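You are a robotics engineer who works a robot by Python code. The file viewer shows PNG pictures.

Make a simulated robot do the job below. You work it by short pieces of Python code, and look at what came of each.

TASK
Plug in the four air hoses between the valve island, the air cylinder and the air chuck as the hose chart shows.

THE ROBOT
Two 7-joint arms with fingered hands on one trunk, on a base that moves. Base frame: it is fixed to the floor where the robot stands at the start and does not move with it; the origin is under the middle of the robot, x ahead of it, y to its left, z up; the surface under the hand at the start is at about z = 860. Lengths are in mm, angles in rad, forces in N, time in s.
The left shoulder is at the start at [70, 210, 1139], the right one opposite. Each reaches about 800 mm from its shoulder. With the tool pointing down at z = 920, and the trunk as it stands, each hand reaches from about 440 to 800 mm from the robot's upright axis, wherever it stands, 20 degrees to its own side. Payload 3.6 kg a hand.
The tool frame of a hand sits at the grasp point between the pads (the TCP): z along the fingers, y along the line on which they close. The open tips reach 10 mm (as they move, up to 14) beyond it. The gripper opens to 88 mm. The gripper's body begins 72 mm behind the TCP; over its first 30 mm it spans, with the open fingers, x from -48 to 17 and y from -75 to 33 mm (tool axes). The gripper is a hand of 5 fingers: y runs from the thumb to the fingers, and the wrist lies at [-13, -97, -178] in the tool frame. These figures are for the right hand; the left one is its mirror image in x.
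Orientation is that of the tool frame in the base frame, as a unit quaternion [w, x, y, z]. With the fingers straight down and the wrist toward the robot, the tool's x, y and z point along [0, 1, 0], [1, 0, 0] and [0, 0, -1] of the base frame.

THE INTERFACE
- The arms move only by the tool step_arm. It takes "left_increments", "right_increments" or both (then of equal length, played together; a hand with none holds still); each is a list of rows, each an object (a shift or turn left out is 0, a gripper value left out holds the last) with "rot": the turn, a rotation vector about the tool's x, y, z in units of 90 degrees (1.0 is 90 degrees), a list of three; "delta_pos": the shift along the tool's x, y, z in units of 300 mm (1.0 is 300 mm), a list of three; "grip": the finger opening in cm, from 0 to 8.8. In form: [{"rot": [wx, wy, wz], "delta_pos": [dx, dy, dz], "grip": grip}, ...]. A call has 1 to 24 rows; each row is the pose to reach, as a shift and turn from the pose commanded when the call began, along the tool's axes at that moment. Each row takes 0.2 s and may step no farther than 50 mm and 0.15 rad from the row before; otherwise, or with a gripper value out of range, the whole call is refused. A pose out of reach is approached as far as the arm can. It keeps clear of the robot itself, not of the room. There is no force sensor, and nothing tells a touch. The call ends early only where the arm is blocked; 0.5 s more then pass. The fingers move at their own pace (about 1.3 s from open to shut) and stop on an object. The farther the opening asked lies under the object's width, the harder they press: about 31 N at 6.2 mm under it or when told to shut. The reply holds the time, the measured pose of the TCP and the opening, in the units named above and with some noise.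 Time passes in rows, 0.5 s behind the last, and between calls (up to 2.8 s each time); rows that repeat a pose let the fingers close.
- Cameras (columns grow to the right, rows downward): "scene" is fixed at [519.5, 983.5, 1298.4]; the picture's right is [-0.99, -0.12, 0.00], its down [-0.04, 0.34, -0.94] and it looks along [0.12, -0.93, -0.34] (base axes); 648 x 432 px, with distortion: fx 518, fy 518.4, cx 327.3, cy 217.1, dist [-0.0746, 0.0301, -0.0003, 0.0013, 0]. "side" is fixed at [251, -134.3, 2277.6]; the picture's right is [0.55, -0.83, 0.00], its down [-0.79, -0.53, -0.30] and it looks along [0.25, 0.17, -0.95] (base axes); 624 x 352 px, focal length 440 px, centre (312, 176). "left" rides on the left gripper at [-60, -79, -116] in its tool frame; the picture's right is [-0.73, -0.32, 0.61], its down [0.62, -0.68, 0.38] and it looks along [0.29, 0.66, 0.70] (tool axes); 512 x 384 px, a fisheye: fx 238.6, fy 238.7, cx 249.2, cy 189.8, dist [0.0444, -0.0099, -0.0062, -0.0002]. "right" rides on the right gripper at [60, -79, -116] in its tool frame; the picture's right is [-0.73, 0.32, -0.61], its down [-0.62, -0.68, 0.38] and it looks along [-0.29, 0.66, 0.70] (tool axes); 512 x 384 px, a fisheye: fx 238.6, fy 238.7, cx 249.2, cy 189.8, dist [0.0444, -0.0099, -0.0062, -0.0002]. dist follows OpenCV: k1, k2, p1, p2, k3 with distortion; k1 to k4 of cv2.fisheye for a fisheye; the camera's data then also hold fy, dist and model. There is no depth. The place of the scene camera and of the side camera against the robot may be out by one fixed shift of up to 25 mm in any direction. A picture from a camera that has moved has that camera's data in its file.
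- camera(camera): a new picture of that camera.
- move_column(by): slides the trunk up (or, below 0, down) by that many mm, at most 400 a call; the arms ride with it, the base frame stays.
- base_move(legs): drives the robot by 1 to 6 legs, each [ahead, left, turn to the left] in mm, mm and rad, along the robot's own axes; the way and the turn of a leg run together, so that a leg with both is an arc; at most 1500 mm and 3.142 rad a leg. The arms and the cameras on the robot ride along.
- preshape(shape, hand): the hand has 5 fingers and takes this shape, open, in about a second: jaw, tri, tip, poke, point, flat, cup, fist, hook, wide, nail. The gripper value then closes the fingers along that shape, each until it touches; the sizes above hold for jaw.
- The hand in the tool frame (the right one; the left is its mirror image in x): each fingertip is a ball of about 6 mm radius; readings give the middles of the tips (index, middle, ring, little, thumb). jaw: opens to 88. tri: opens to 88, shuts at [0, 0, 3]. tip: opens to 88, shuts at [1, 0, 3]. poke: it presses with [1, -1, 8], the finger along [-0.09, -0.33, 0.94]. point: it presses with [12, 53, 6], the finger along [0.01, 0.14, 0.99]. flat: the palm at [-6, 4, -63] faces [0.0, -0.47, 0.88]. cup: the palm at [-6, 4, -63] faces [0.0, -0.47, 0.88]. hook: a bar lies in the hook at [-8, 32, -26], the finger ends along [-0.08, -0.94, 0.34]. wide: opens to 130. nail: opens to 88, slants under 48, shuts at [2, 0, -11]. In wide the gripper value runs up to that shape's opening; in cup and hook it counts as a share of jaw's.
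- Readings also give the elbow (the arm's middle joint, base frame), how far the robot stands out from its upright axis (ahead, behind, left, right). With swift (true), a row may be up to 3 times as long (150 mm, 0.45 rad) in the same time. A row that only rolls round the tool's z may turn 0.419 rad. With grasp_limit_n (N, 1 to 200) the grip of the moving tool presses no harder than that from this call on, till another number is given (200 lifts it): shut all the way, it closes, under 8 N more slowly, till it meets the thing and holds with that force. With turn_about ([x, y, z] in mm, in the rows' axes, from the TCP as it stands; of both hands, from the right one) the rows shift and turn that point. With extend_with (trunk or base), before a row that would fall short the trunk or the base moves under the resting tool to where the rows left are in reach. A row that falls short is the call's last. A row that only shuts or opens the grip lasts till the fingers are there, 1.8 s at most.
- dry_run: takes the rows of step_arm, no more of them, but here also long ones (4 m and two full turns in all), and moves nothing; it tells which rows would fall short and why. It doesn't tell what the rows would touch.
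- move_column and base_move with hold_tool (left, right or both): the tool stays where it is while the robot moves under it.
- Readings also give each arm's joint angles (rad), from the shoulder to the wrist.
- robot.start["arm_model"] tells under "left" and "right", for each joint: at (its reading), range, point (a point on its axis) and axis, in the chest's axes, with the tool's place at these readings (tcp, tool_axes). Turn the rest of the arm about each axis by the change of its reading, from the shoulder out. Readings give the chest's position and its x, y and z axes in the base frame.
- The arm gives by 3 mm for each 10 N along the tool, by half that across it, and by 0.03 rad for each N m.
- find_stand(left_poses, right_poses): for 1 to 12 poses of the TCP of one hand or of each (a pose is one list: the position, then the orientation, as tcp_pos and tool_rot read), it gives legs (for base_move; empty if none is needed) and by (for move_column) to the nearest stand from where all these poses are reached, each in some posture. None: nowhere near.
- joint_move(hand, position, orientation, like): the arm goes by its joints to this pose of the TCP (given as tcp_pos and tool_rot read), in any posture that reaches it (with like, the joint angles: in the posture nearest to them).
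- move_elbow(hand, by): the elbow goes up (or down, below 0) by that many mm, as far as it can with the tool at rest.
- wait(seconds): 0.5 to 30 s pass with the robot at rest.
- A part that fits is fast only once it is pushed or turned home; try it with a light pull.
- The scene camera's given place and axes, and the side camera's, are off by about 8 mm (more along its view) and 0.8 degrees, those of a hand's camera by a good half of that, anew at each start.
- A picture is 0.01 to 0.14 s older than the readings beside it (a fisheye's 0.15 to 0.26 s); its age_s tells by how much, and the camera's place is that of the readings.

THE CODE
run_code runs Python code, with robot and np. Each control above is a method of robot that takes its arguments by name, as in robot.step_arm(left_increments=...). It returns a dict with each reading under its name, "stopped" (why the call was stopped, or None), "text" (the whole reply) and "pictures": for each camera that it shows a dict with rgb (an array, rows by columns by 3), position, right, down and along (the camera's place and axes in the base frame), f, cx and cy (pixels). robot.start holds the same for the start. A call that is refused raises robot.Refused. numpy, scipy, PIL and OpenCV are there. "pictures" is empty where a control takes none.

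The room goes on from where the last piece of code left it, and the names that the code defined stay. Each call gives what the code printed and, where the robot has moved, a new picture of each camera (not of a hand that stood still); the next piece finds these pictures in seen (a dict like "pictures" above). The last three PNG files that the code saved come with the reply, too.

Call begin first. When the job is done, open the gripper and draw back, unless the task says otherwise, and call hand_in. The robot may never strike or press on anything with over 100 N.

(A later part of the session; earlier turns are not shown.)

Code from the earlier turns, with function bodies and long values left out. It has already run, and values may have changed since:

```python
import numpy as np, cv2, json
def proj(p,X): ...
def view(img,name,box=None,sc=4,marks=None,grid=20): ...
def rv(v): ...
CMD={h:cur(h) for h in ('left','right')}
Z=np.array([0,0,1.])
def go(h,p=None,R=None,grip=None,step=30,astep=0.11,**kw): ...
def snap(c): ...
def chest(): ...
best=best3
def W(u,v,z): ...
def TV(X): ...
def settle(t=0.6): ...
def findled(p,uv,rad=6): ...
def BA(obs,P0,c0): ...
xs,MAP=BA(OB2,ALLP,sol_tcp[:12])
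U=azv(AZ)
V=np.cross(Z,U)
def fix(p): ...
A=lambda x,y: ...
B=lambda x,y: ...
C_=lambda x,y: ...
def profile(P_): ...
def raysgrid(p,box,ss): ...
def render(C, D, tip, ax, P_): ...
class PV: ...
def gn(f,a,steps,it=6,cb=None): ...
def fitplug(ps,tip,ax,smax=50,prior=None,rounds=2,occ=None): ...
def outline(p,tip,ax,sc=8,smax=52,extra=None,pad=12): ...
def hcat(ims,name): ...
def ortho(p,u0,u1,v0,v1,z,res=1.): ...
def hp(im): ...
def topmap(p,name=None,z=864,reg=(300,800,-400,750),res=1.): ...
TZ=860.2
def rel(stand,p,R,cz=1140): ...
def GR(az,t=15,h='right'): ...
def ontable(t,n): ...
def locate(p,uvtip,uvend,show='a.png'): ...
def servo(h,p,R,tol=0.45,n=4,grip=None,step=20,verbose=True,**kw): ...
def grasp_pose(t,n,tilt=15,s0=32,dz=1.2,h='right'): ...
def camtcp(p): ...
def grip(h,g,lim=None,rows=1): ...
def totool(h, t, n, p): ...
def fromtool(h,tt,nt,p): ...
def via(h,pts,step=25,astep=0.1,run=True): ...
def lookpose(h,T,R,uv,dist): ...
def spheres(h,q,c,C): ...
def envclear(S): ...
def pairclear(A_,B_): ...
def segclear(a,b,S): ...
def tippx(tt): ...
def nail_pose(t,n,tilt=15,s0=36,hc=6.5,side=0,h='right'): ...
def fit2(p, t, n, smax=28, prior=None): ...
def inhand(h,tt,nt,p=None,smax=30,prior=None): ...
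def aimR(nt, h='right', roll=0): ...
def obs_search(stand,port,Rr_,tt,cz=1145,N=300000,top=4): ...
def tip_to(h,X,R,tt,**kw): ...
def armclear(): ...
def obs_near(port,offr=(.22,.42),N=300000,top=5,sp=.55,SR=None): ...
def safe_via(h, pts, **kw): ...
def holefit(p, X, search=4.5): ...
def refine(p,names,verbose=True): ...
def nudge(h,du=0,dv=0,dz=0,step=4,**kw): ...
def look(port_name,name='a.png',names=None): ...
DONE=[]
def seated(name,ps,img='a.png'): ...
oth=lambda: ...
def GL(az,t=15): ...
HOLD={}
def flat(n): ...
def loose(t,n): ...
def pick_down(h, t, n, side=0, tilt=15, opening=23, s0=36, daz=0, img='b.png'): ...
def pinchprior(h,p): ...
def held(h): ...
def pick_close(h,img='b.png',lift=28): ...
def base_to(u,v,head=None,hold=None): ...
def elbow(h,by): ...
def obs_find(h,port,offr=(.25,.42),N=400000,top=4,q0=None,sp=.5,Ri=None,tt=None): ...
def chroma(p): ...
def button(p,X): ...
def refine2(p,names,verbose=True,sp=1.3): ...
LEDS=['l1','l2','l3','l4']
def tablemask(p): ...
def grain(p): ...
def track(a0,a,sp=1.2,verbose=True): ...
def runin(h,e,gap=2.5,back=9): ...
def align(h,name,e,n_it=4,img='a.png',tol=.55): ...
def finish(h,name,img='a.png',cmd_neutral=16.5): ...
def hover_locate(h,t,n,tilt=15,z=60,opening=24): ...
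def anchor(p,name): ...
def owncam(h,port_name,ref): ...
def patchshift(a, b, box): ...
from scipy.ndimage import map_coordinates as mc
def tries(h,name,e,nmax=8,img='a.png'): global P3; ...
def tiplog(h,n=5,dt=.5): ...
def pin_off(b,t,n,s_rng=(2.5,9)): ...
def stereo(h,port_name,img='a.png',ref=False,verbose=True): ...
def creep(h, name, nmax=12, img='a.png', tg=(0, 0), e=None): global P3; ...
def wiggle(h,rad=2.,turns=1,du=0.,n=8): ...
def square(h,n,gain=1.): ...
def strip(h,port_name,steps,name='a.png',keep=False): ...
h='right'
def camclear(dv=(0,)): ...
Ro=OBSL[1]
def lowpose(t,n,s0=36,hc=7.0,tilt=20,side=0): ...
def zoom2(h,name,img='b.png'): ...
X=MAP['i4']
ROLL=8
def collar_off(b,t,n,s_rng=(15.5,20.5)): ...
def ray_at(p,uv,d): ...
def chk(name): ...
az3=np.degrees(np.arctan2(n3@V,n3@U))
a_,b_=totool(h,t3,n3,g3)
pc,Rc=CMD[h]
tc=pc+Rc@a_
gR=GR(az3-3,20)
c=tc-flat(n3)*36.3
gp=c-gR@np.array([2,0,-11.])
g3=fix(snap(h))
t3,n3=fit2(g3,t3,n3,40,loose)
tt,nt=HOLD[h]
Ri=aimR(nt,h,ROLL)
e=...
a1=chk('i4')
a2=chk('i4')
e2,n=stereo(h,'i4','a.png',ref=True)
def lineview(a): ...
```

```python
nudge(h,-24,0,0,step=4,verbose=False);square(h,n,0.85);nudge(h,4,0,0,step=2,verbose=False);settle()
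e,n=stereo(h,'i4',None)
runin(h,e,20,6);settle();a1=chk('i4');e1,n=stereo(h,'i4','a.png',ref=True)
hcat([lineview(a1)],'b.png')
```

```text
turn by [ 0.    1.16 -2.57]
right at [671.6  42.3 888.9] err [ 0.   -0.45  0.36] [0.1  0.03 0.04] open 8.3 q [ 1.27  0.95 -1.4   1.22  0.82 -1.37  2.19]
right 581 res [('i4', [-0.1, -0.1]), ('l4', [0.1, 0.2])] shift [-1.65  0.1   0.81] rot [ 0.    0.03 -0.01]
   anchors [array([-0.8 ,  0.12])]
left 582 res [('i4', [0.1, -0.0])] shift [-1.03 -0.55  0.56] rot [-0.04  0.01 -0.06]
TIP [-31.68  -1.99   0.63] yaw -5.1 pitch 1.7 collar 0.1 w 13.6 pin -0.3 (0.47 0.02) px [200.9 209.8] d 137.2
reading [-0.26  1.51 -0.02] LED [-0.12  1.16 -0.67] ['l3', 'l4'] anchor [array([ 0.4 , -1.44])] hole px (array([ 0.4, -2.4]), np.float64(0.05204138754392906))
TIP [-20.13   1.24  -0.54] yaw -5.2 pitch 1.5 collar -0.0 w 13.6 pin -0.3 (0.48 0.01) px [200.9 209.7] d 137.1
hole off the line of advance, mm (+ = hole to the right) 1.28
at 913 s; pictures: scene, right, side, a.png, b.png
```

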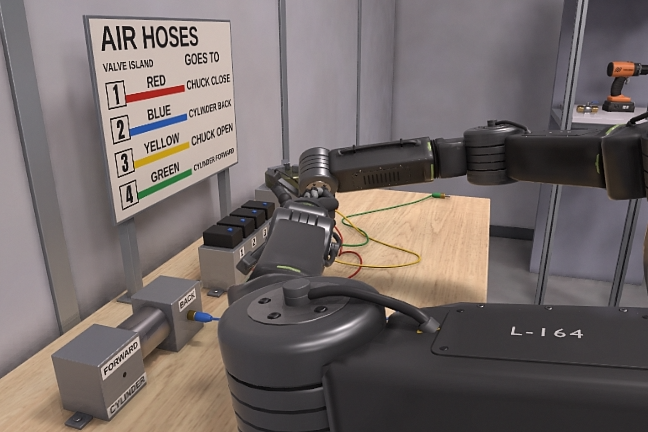

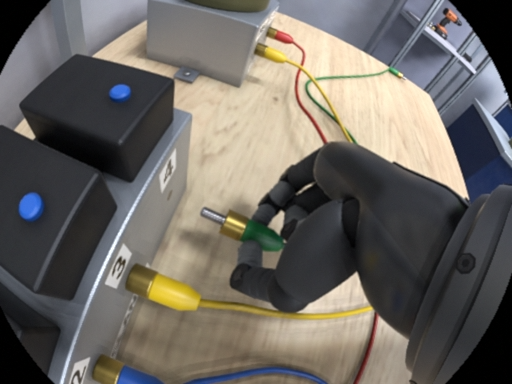

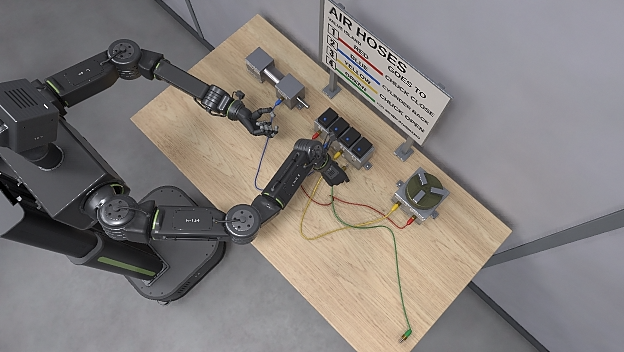

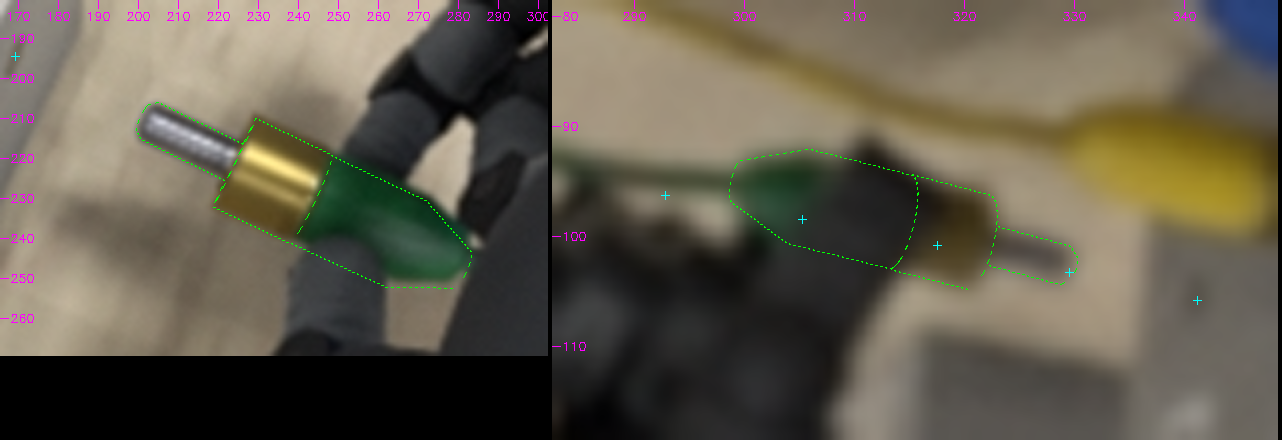

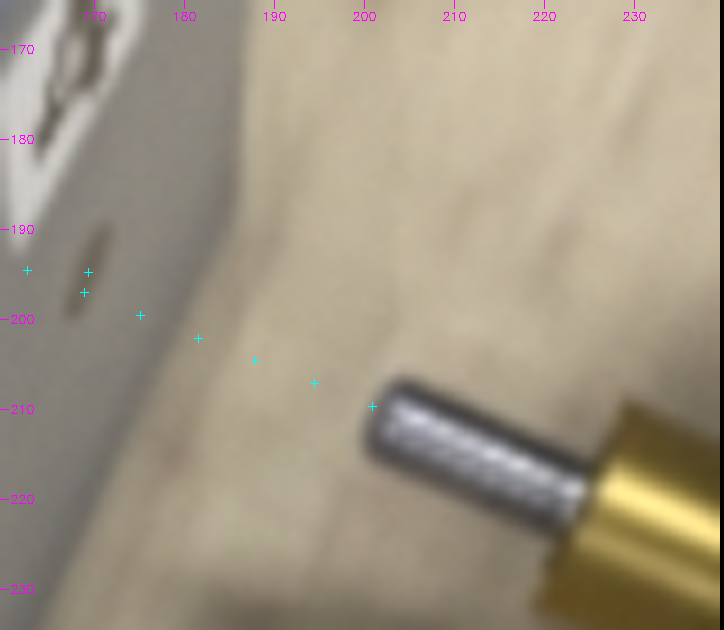

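```python
def edge_angle(a,t,n):
    # lateral offset of the plug's centre line from the line of advance, at several stations
    d=(t-a['position']);d/=np.linalg.norm(d);e=np.cross(d,U);e/=np.linalg.norm(e)
    if e@V<0:e=-e
    im=a['rgb'].astype(np.float32);out=[]
    for s0,s1,r in [(3,6,2.9),(7,10,2.9),(17,20,7),(21,24,7)]:
        ws=np.arange(-12,12.01,.1);ss=np.arange(s0,s1,.5)
        Xs=t-ss[:,None,None]*n+ws[None,:,None]*e;uv=proj(a,Xs.reshape(-1,3))
        pr=np.stack([mc(im[...,i],[uv[:,1],uv[:,0]],order=3).reshape(len(ss),-1).mean(0) for i in range(3)],1)
        g=np.linalg.norm(np.gradient(pr,axis=0),axis=1);ed=[]
        for sg in(-1,1):
            m=np.abs(ws-sg*(r+.2))<(1.0 if r<4 else 1.6);w=np.clip(g[m]-.5*g[m].max(),0,None);ed.append((ws[m]*w).sum()/w.sum())
        sm=(s0+s1)/2-.25;out.append((sm,np.mean(ed)-sm*(n@e),ed[1]-ed[0]))
    out=np.array(out);k=np.polyfit(out[:,0],out[:,1],1)
    return -np.degrees(k[0]),out
settle(.5)
for k in range(2):
    e1,n=stereo(h,'i4',None,ref=True);a1=chk('i4');t,n_=fromtool(h,*HOLD[h],a1);print('edge yaw',edge_angle(a1,t,n_));settle(1)
hcat([lineview(a1),view(a1['rgb'],None,(190,190,300,270),7,proj(a1,[t-U*s for s in (0,15,25,35,45,51)]),10)],'b.png')
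```

```text
TIP [-20.17   1.09  -0.65] yaw -5.0 pitch 1.2 collar -0.1 w 13.6 pin -0.4 (0.48 0.02) px [200.9 209.6] d 137.2
reading [-0.35  1.43  0.08] LED [-0.18  1.06 -0.67] ['l3', 'l4'] anchor [array([ 0.4 , -1.32])] hole px (array([ 0.24, -2.28]), np.float64(0.055029913617919826))
edge yaw (np.float64(-3.5675344812738388), array([[ 4.25,  0.55,  5.75],
       [ 8.25,  0.78,  5.79],
       [18.25,  1.42, 14.68],
       [22.25,  1.66, 14.62]]))
TIP [-20.46   2.27  -1.12] yaw 0.3 pitch -0.4 collar -0.2 w 13.6 pin 0.2 (0.49 0.01) px [200.6 211.9] d 137.1
reading [-0.35  1.43  0.08] LED [-0.18  1.05 -0.67] ['l3', 'l4'] anchor [array([ 0.4 , -1.32])] hole px (array([ 0.2 , -2.24]), np.float64(0.05150644988799962))
edge yaw (np.float64(-2.0950869011737714), array([[ 4.25,  0.14,  5.82],
       [ 8.25,  0.24,  5.76],
       [18.25,  0.62, 14.68],
       [22.25,  0.79, 14.66]]))
hole off the line of advance, mm (+ = hole to the right) 2.46
at 915 s; pictures: scene, side, b.png
```

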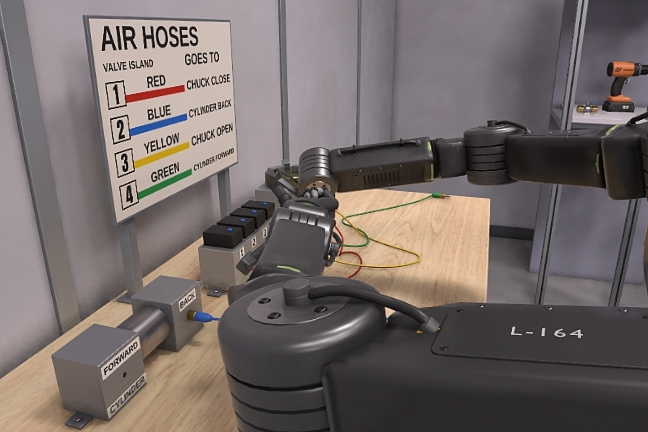

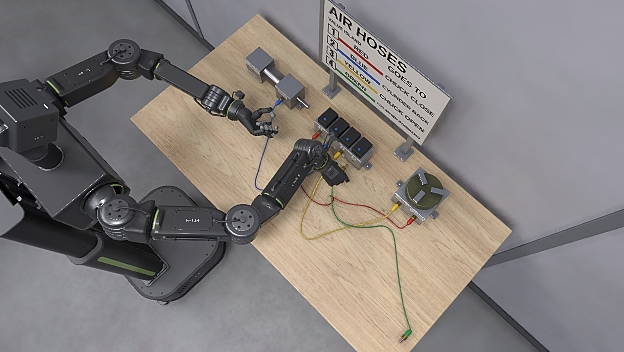

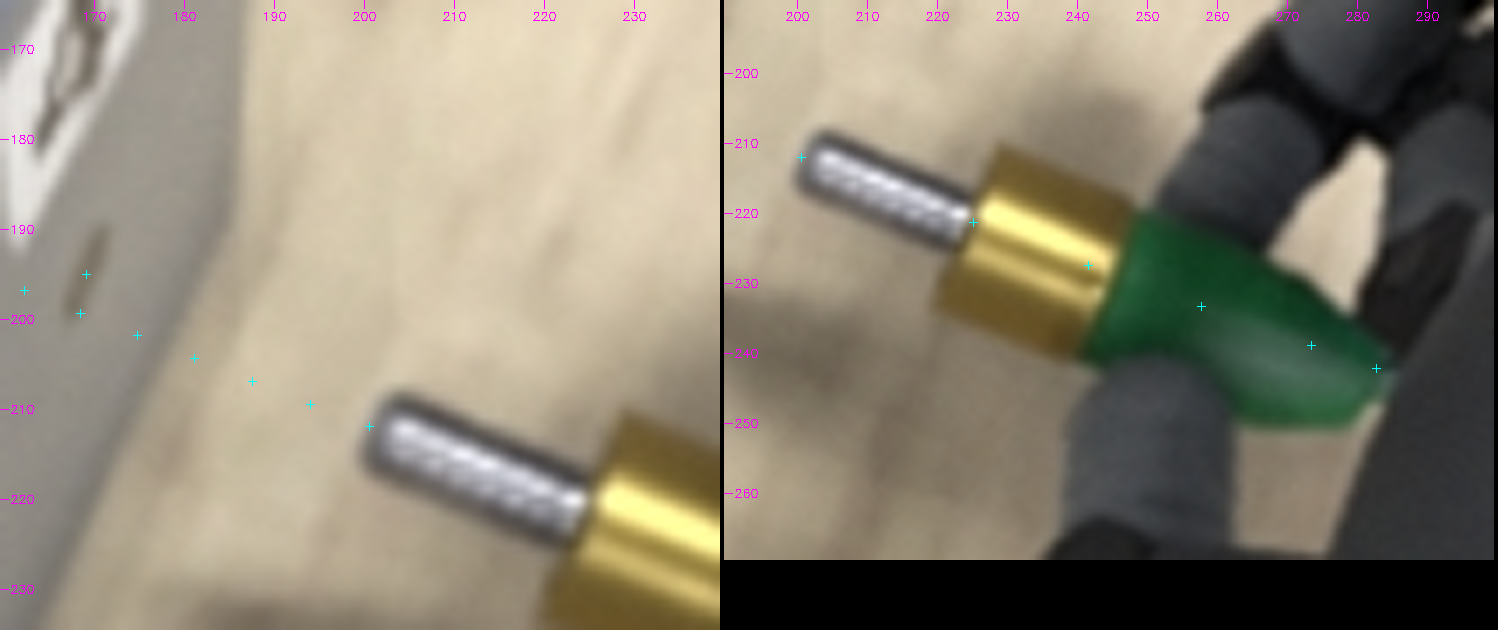

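```python
square(h,rv(Z*np.radians(-2.6))@U,1.0)
nudge(h,-6,-1.8,0.9,step=2,verbose=False);nudge(h,6,0,0,step=1.5,verbose=False);settle()
def direct(name):
    e1,n=stereo(h,name,None,ref=True)
    a0,c0,sh=HOLD['ref'];a=fix(snap(h));a['position']=a0['position']+CMD[h][0]-c0
    t,n_=fromtool(h,*HOLD[h],a);yaw,o=edge_angle(a,t,n_);w0=np.polyfit(o[:,0],o[:,1],1)[1]
    hf=holefit(a,MAP[name],5);off=None
    if hf is not None:
        uv=proj(a,[t+U*s for s in (0,-e1[0])]);d=uv[1]-uv[0];d/=np.linalg.norm(d);q=hf[0]-uv[0];off=(d[0]*q[1]-d[1]*q[0])*np.linalg.norm(MAP[name]-a['position'])/238.6+w0
    print('   edge yaw %.1f'%yaw,'tip left of hole by',None if off is None else round(float(off),2));return e1,yaw,off,a
RES=[]
for k in range(5):
    RES.append(direct('i4'));settle(.7)
hcat([lineview(RES[-1][3])],'b.png')
```

```text
turn by [0.  0.  2.6]
right at [686.9  39.3 890.2] err [-0.24 -1.2   2.29] [-0.21 -0.26 -0.03] open 7.4 q [ 1.31  0.91 -1.45  1.14  0.84 -1.31  2.13]
TIP [-19.68   1.3    0.87] yaw 0.4 pitch 1.7 collar 1.0 w 13.6 pin 1.3 (0.42 0.02) px [200.6 211.4] d 135.7
   edge yaw -0.4 tip left of hole by -0.39
TIP [-19.63   1.27   0.66] yaw -0.2 pitch 0.8 collar 0.3 w 13.6 pin 0.6 (0.42 0.02) px [200.5 211.3] d 135.9
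   edge yaw -0.4 tip left of hole by -0.31
TIP [-20.03   2.72   1.49] yaw -0.2 pitch 1.3 collar 1.3 w 13.6 pin 1.4 (0.42 0.03) px [200.4 213.2] d 134.5
   edge yaw 2.5 tip left of hole by 0.85
TIP [-20.06   2.77   1.4 ] yaw 1.0 pitch 1.2 collar 1.2 w 13.6 pin 1.4 (0.42 0.03) px [200.4 213.3] d 134.6
   edge yaw 2.4 tip left of hole by 0.87
TIP [-20.02   2.74   1.12] yaw 1.7 pitch 0.7 collar 0.7 w 13.6 pin 0.9 (0.41 0.03) px [200.3 213.5] d 134.8
   edge yaw 2.4 tip left of hole by 0.91
hole off the line of advance, mm (+ = hole to the right) 0.47
at 923 s; pictures: scene, right, side, b.png
```

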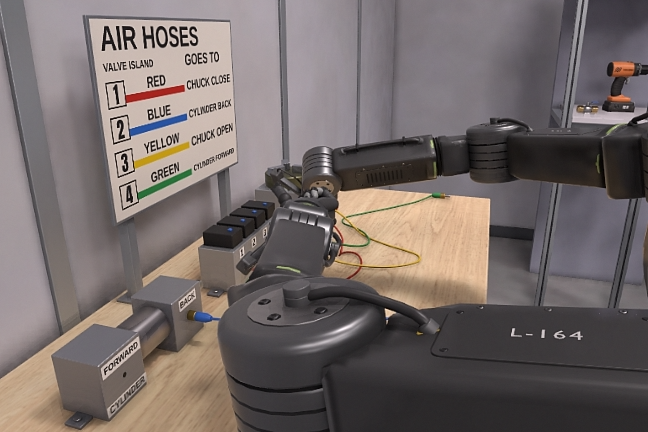

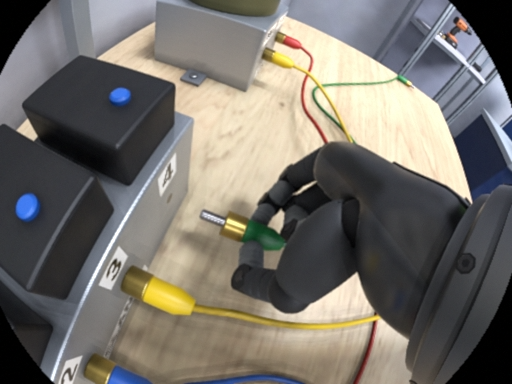

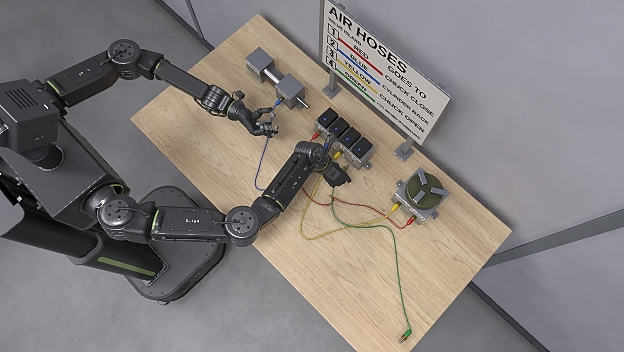

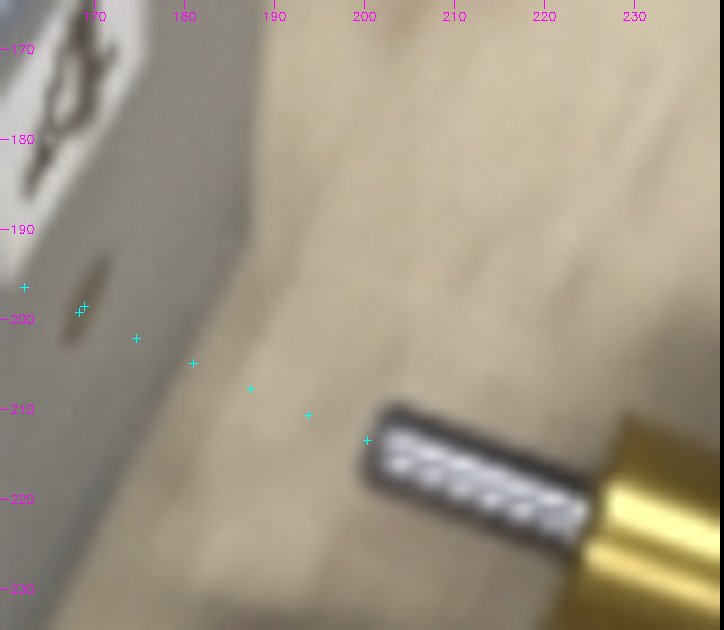

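```python
e,n=stereo(h,'i4','a.png');a=fix(snap(h));t,n_=fromtool(h,*HOLD[h],a);yaw,o=edge_angle(a,t,n_);w0=np.polyfit(o[:,0],o[:,1],1)[1];px0=proj(a,t)[0];print('edge yaw',yaw,'w0',w0)
e0=e+np.array([0,w0,0]);c0=CMD[h][0].copy()
# aim for the middle of the wobble first
mid=(212.3-px0[1])*0.58
go(h,c0+W(-2.3-e0[0],-e0[1]-mid,-e0[2]),step=2,verbose=False)
e1,n=stereo(h,'i4',None,ref=True);a=fix(snap(h));t,n_=fromtool(h,*HOLD[h],a);dv=(proj(a,t)[0][1]-212.3)*0.58;print('wobble now',dv)
P3=c0+W(-3-e0[0],0,0)
strip(h,'i4',[(4.3,-dv*.7,0),1.8],'c.png')
zoom2(h,'i4')
```

```text
right 607 res [('i4', [0.0, -0.3]), ('l3', [0.1, 0.4]), ('l4', [-0.2, 0.1])] shift [-1.31  0.33  0.28] rot [ 0.1   0.03 -0.06]
   anchors [array([-0.8,  0. ])]
left 608 res [('i4', [0.1, -0.0])] shift [-0.84 -0.49  0.56] rot [-0.04  0.   -0.05]
TIP [-19.98   0.73   0.36] yaw 3.9 pitch 0.5 collar -0.4 w 13.6 pin -0.1 (0.43 0.03) px [200. 213.] d 136.3
edge yaw 1.741898513934946 w0 -0.06284837992940306
TIP [-2.75  0.7  -1.07] yaw 3.5 pitch -1.4 collar -0.5 w 13.6 pin -0.5 (0.42 0.02) px [199.7 213.2] d 137.2
wobble now 0.5504676351365395
cmd U 2.0 lag 1.2 err [ 1.16 -0.49  1.65] open 8.4
cmd U 3.8 lag 0.9 err [ 0.05 -1.49  0.95] open 8.2
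at 928 s; pictures: scene, right, side, a.png, c.png, b.png
```

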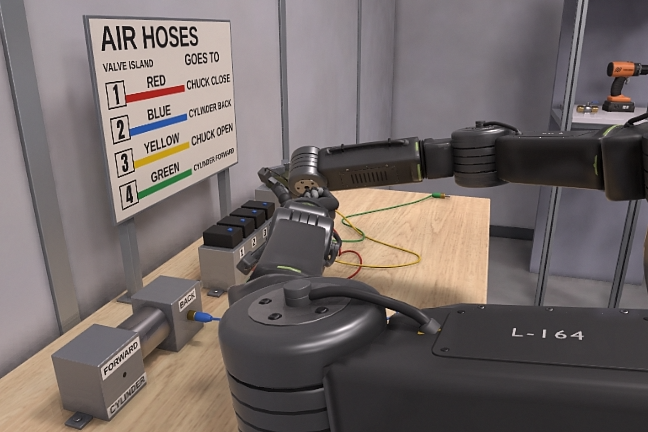

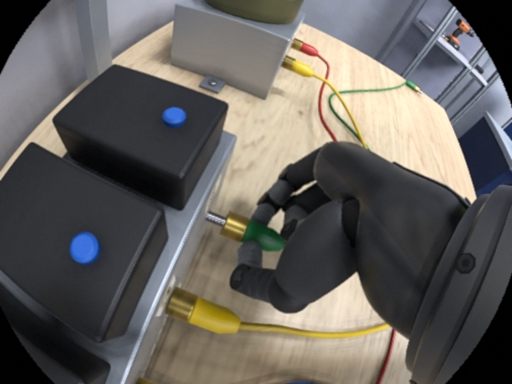

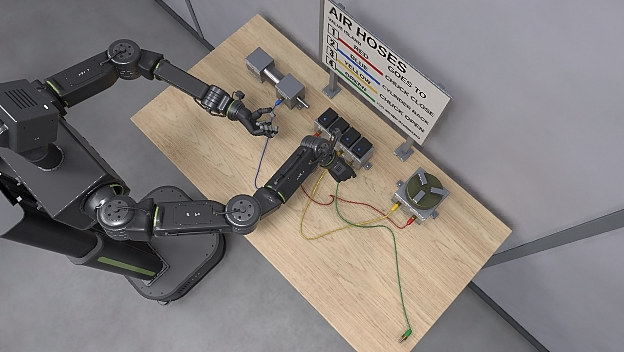

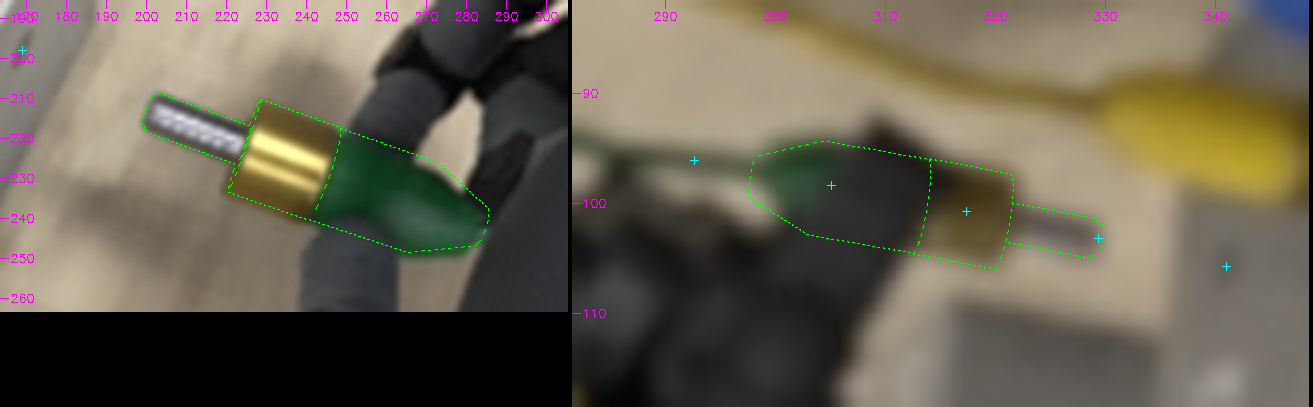

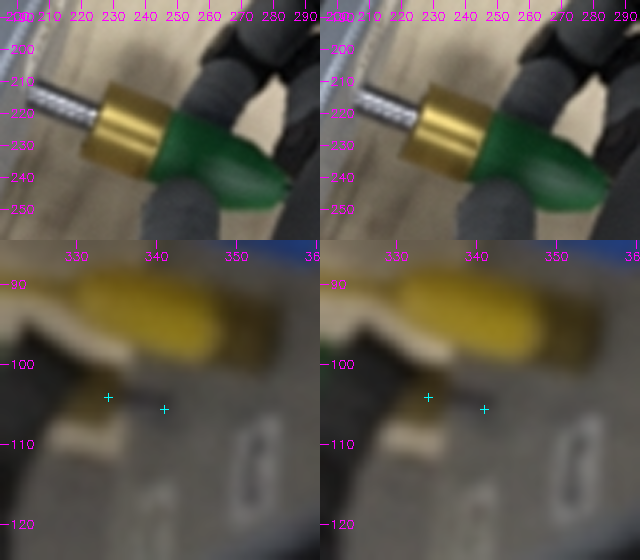

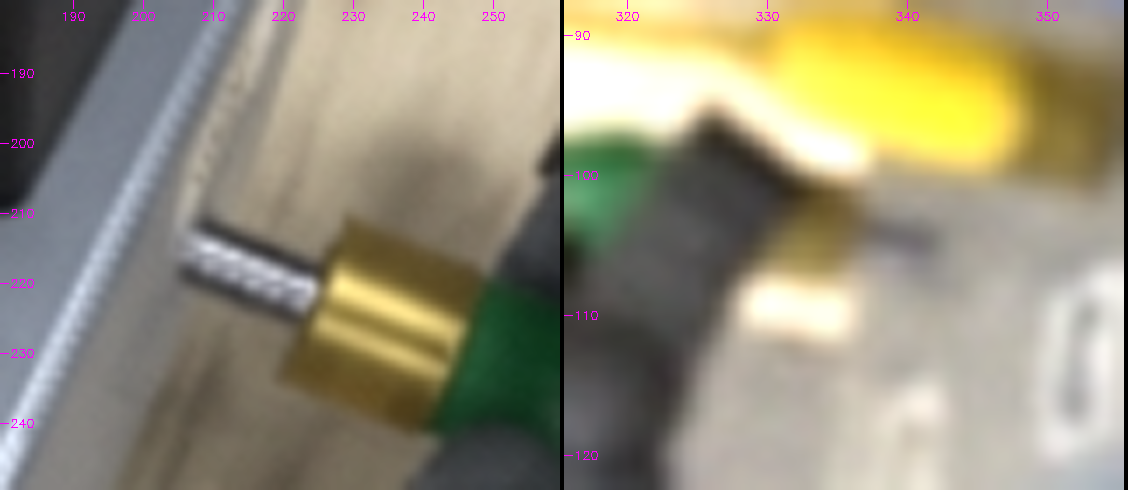

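```python
strip(h,'i4',[(3.5,0,0.2)])
grip(h,0,20,2)
strip(h,'i4',[None,(3.5,.3,0),(2.5,.4,0)],keep=True)
```

```text
cmd U 7.3 lag 0.0 err [-0.23 -1.32  1.85] open 8.1
grip None 7.3 [[2.6, 7.5, -10.2], [-7.5, -2.0, -49.8], [0.9, -12.0, -12.7]] err [ 2.26 -2.19  2.15]
cmd U 7.3 lag 2.0 err [ 2.26 -2.19  2.15] open 7.3
cmd U 10.8 lag -0.8 err [-1.04 -1.34  1.25] open 6.3
cmd U 13.3 lag -1.7 err [-2.55 -2.17  2.05] open 6.8
at 932 s; pictures: scene, right, side, a.png
```

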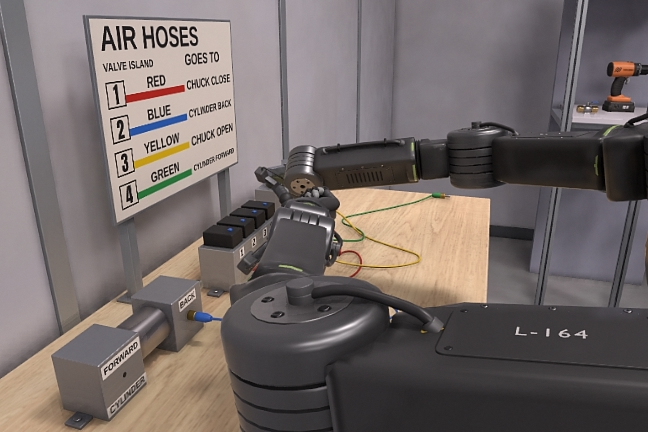

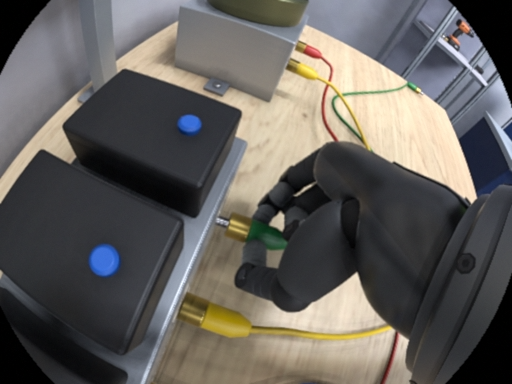

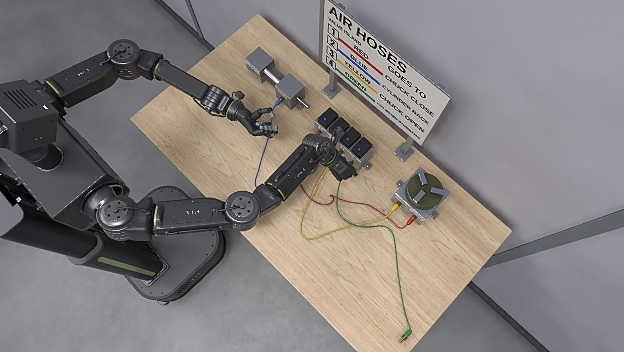

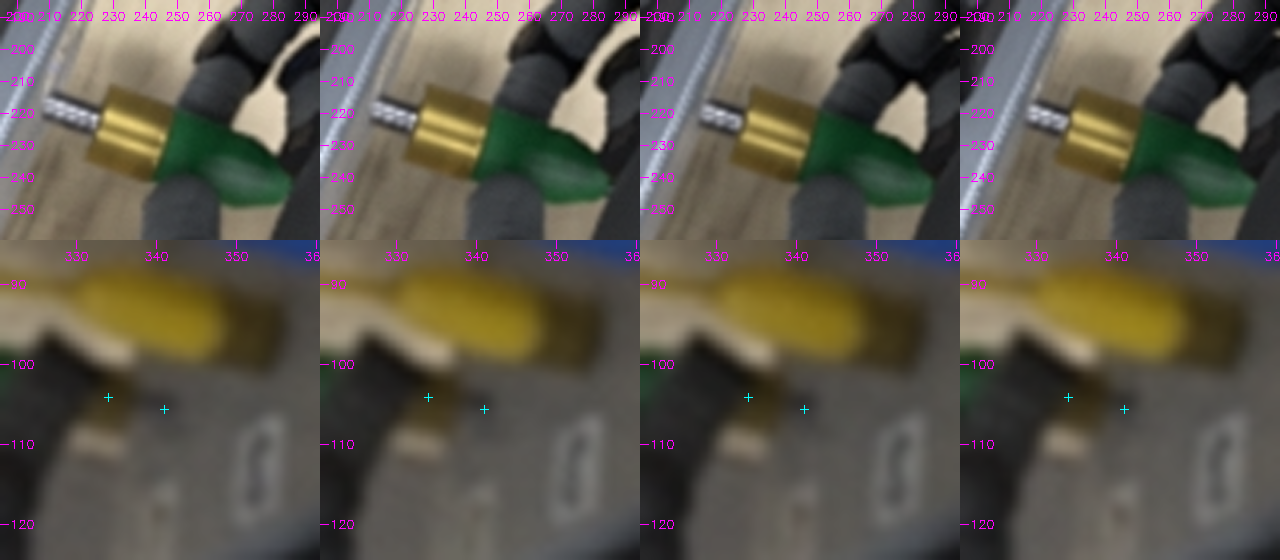

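```python
strip(h,'i4',[(2.5,.8,-.4),(2.2,.4,-.3),(2.0,.2,0)])
```

```text
cmd U 15.8 lag -3.7 err [-4.55 -1.76  1.35] open 6.8
cmd U 18.0 lag -4.5 err [-4.94 -2.65  1.65] open 6.9
cmd U 20.0 lag -4.4 err [-4.08 -2.34  2.05] open 7.1
at 934 s; pictures: scene, right, side, a.png
```

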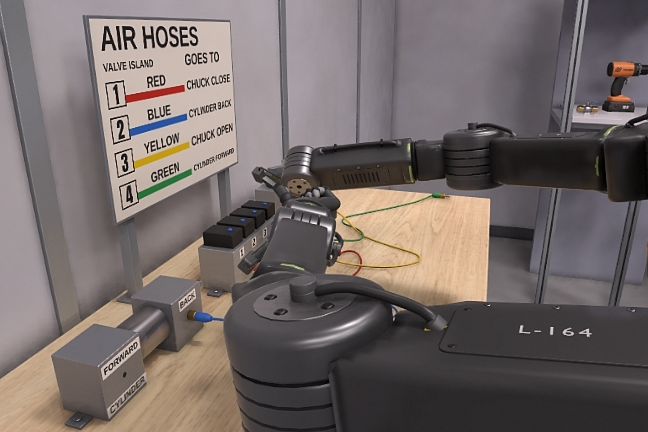

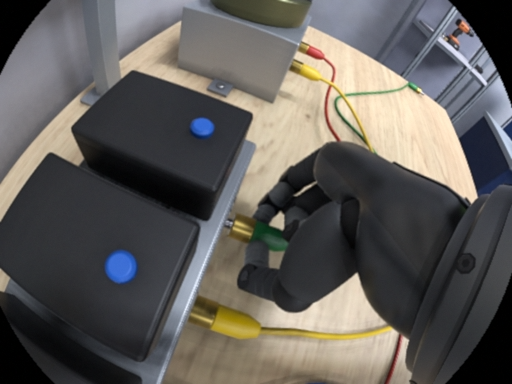

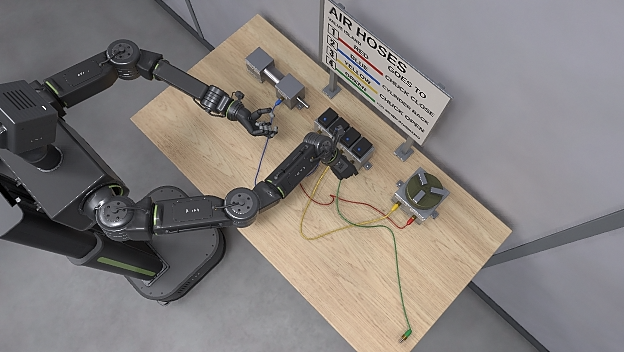

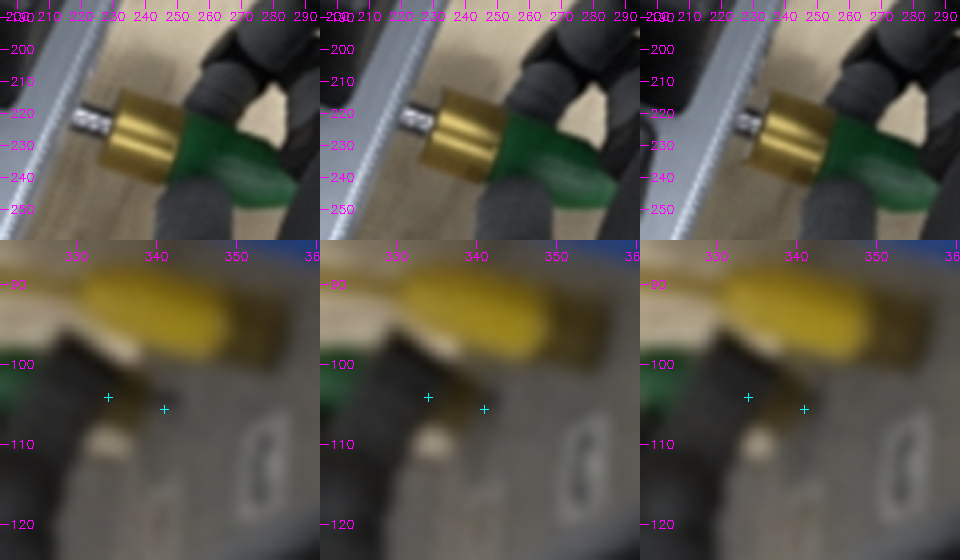

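```python
strip(h,'i4',[(2.0,.2,0),1.8,1.7])
```

```text
cmd U 22.0 lag -2.6 err [-2.61 -2.63  1.45] open 7.0
cmd U 23.8 lag -4.2 err [-4.2  -2.69  1.65] open 6.9
cmd U 25.5 lag -5.7 err [-5.68 -1.64  2.15] open 7.1
at 936 s; pictures: scene, right, side, a.png
```

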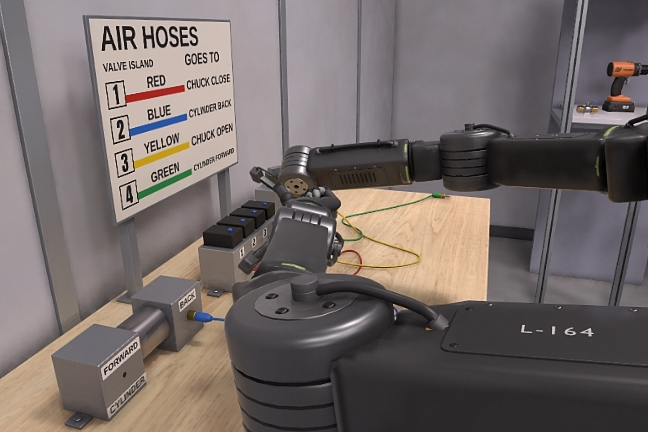

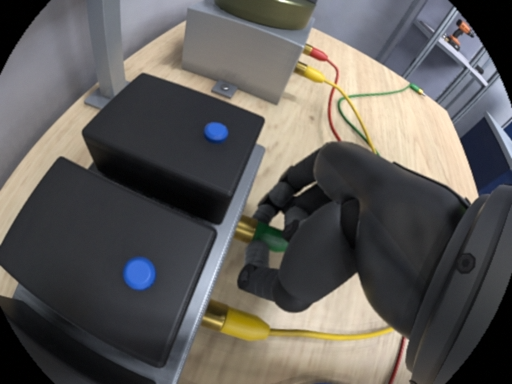

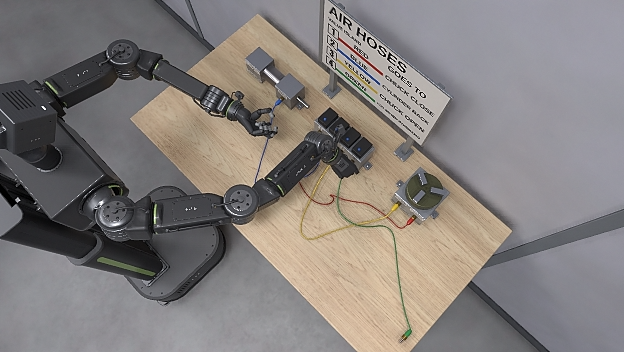

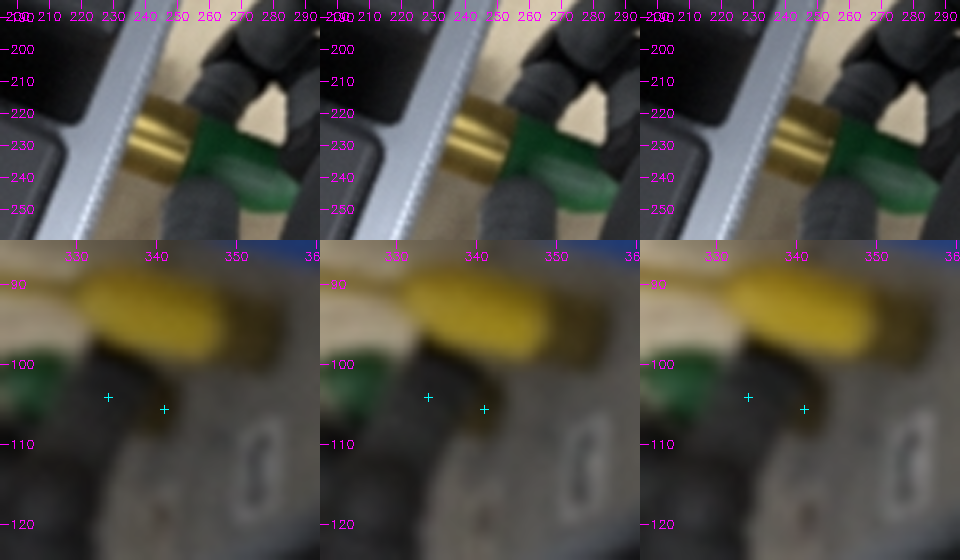

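```python
nudge(h,-6.5,-1.5,0,step=1.5,verbose=False);grip(h,0,8,2)
strip(h,'i4',[None,-5],'b.png')
nudge(h,4,step=2,verbose=False);grip(h,19,200,2)
nudge(h,-5,0,24,step=5,verbose=False);nudge(h,-50,0,20,step=15,verbose=False);settle()
DONE.append('i4')
a=refine2(fix(snap(h)),LEDS,False);b=fix(snap('left'))
seated('i4',[a,b],'a.png');print(anchor(a,'i3'),anchor(a,'i4'))
```

```text
grip None 6.8 [[3.1, 9.0, -9.6], [-7.5, -2.0, -49.8], [-0.9, -12.0, -12.5]] err [ 0.74 -0.86  2.35]
cmd U 19.0 lag 0.7 err [ 0.74 -0.86  2.35] open 6.8
cmd U 14.0 lag 2.5 err [ 2.27 -0.16  1.35] open 6.8
grip None 19.5 [[2.5, 15.8, -10.1], [-8.4, -3.5, -41.1], [1.8, -16.3, -11.1]] err [ 0.81 -1.33  2.45]
right collar gap 0.25 mm
left collar gap -0.75 mm
[-0.52 -0.24] [-1.08  0.  ]
at 947 s; pictures: scene, right, left, side, b.png, a.png
```

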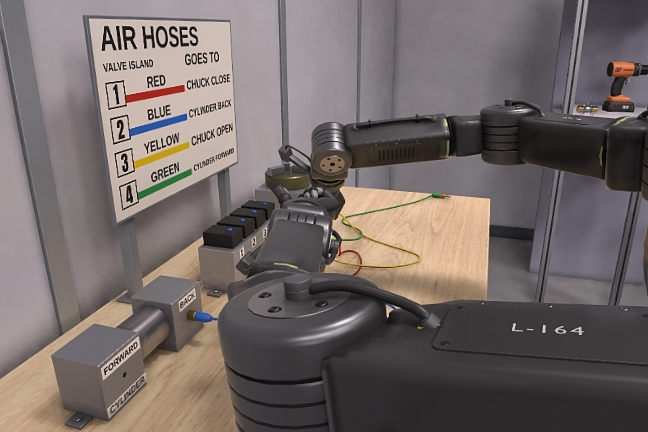

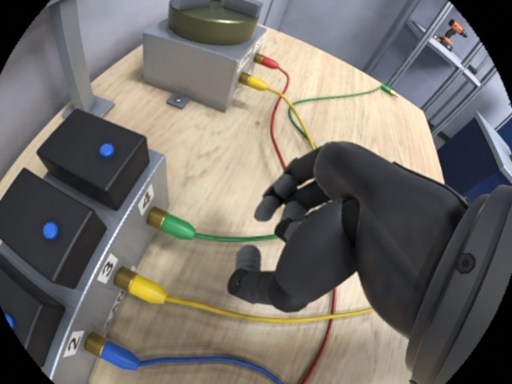

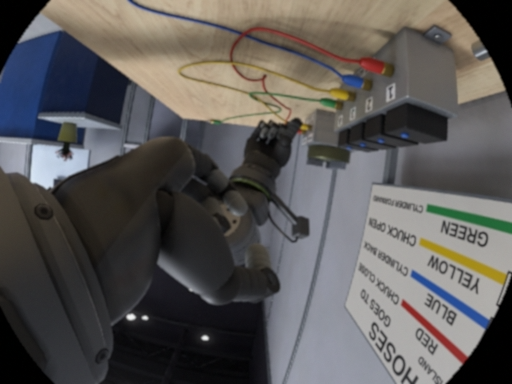

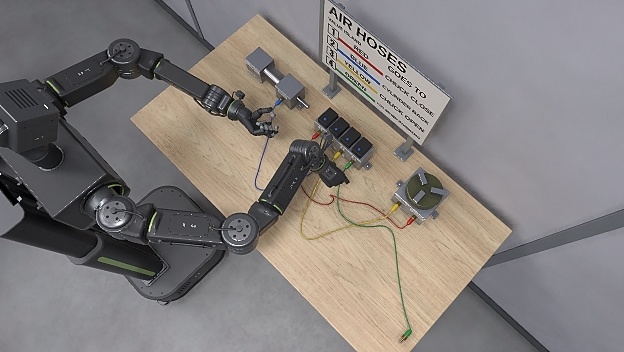

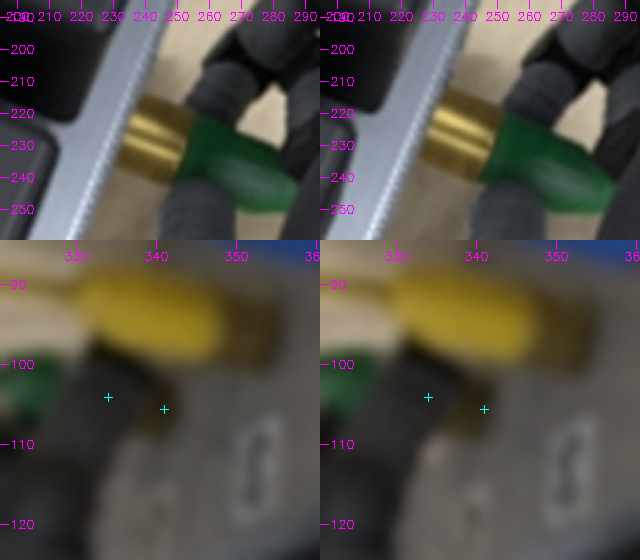

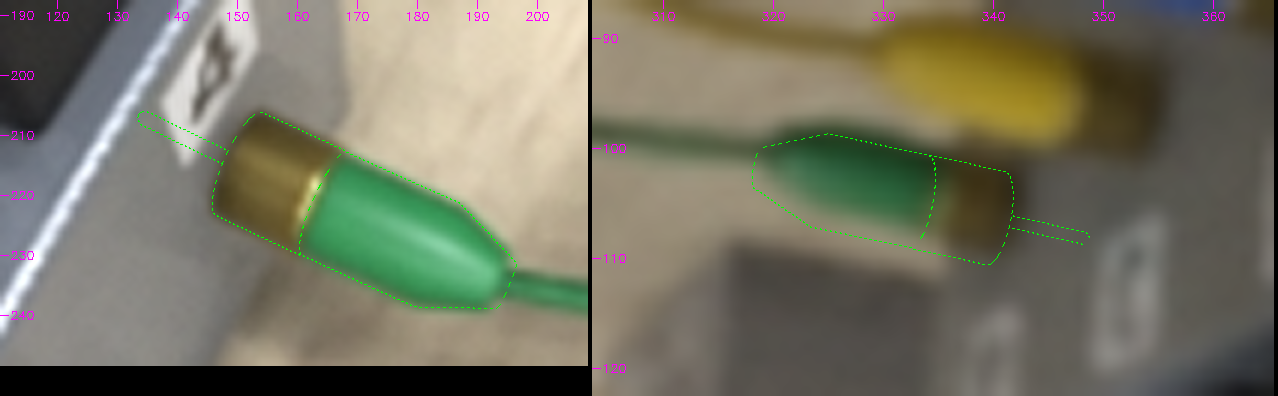

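```python
safe_via('left',[(W(570,730,1050),Ro)])
safe_via(h,[(W(560,200,1000),GR(45,20)),(W(480,270,1010),GR(100,20)),(W(460,330,1010),GR(135,20))])
for sv in (-180,-140,-100,-60):
    print(sv,[round(best(h,*rel((30,sv),p,R))[0],2) for p,R in [(W(437,-330,857),GR(178,20)),(W(437,-330,920),GR(178,20)),(W(420,-310,915),GR(150,20))]])
base_to(30,-110);armclear()
g0=fix(snap(h));hcat([view(g0['rgb'],None,(60,120,330,330),4,None,20)],'a.png')
```

```text
path clear env 125 other 78
left at [ 690.1  616.8 1050.5] err [ 0.27 -1.21  0.5 ] [-0.05 -0.06  0.09] open 24.4 q [ 1.87  0.95 -2.32  1.88 -2.35 -0.62  1.5 ]
path clear env 66 other 340
right at [ 512.1  243.3 1010.1] err [ 1.1  -0.38  0.1 ] [-0.09 -0.32 -0.04] open 19.5 q [ 1.48  1.48 -1.45  1.86  2.14 -1.13 -0.41]
-180 [np.float64(0.48), np.float64(0.41), np.float64(0.38)]
-140 [np.float64(0.42), np.float64(0.35), np.float64(0.41)]
-100 [np.float64(0.35), np.float64(0.28), np.float64(0.46)]
-60 [np.float64(0.29), np.float64(0.2), np.float64(0.47)]
base None U,V 25 -111 head -10.9 chest z 1164.8 L [ 564.39  -25.75 1050.4 ] R [ 451.4  -424.73 1010.2 ]
clear env L 124 R 152 pair 340
at 962 s; pictures: scene, right, left, side, a.png
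```

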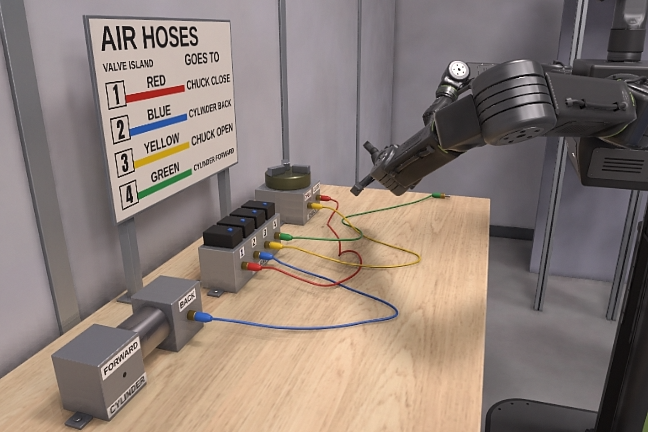

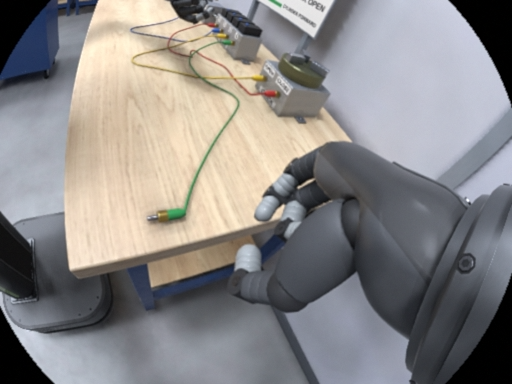

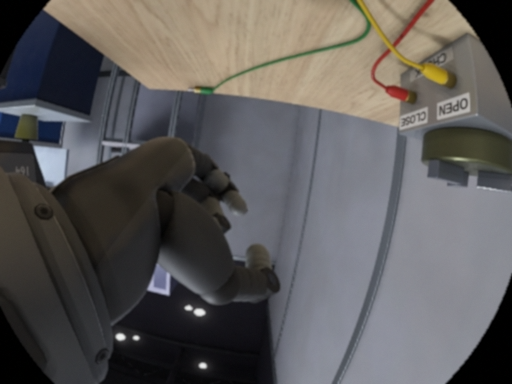

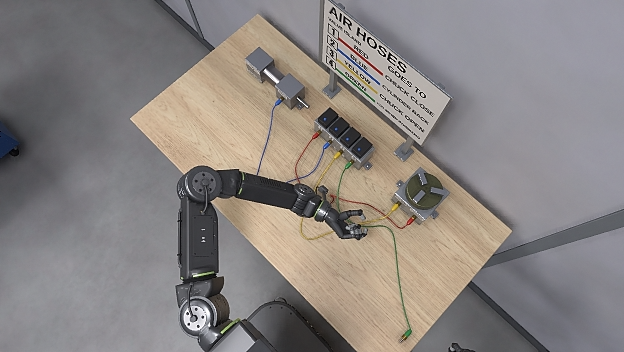

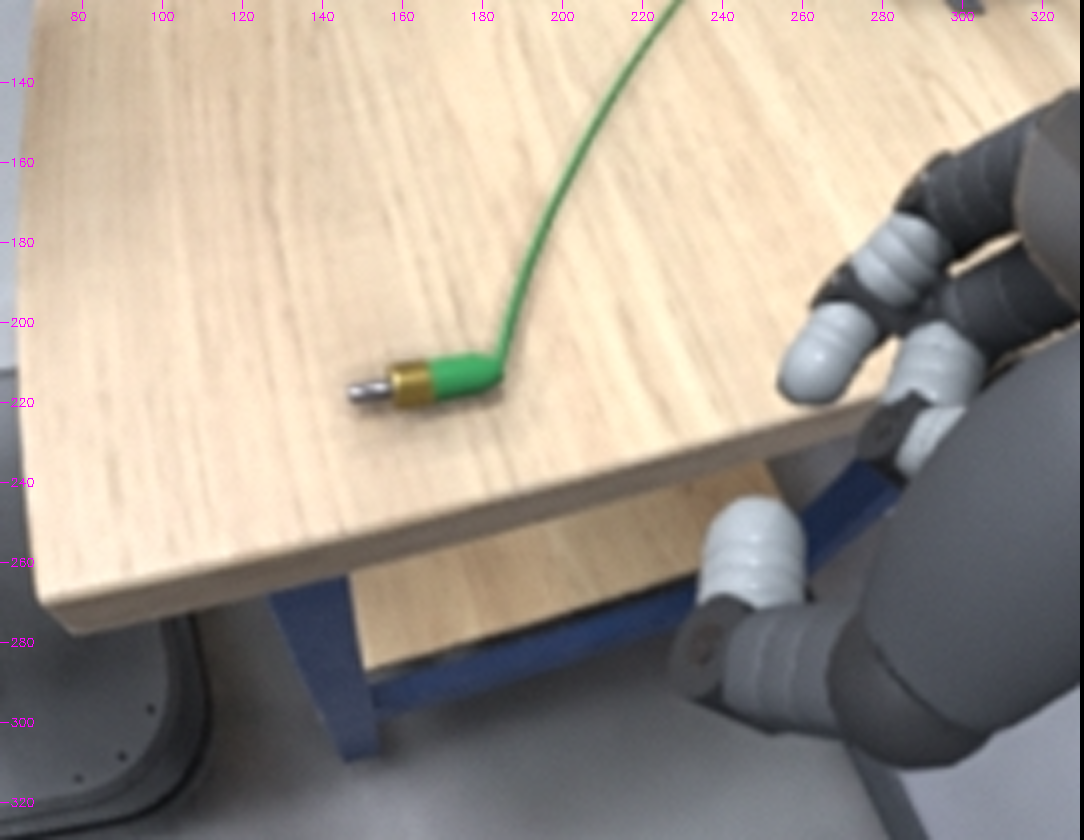

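```python
tg2,ng2=locate(g0,(146,217.5),(185,212),None)
safe_via(h,[(W(445,-345,965),GR(160,20))])
gp,gR=nail_pose(tg2,ng2,20,h=h)
safe_via(h,[(gp+Z*48,gR)]);grip(h,23);settle(.5)
g1=fix(snap(h));t1,n1=fit2(g1,tg2,ng2,50,loose);print(TV(t1),np.degrees(np.arctan2(n1@V,n1@U)))
hcat([outline(g1,t1,n1,6,pad=30)],'a.png')
```

```text
tip [ 407.74 -320.58  867.01] az 176.23478393277676 pitch -0.5076157651466973
path clear env 104 other 253
right at [ 375.6 -418.3  966. ] err [-1.56 -0.21  1.  ] [-0.13  0.07 -0.06] open 19.5 q [ 1.39  1.22 -1.46  1.84  2.15 -1.2  -0.65]
path clear env 42 other 232
right at [ 378.3 -395.   906.3] err [0.39 0.69 2.62] [ 0.22  0.06 -0.11] open 19.5 q [ 1.34  1.06 -1.56  1.72  2.16 -1.25 -0.92]
grip None 21.1 [[1.5, 17.1, -9.6], [-7.7, -2.5, -40.2], [1.6, -17.4, -10.7]] err [0.39 0.56 2.62]
[ 408.27 -322.74  867.25] 177.0756549615675
at 966 s; pictures: scene, right, side, a.png
```

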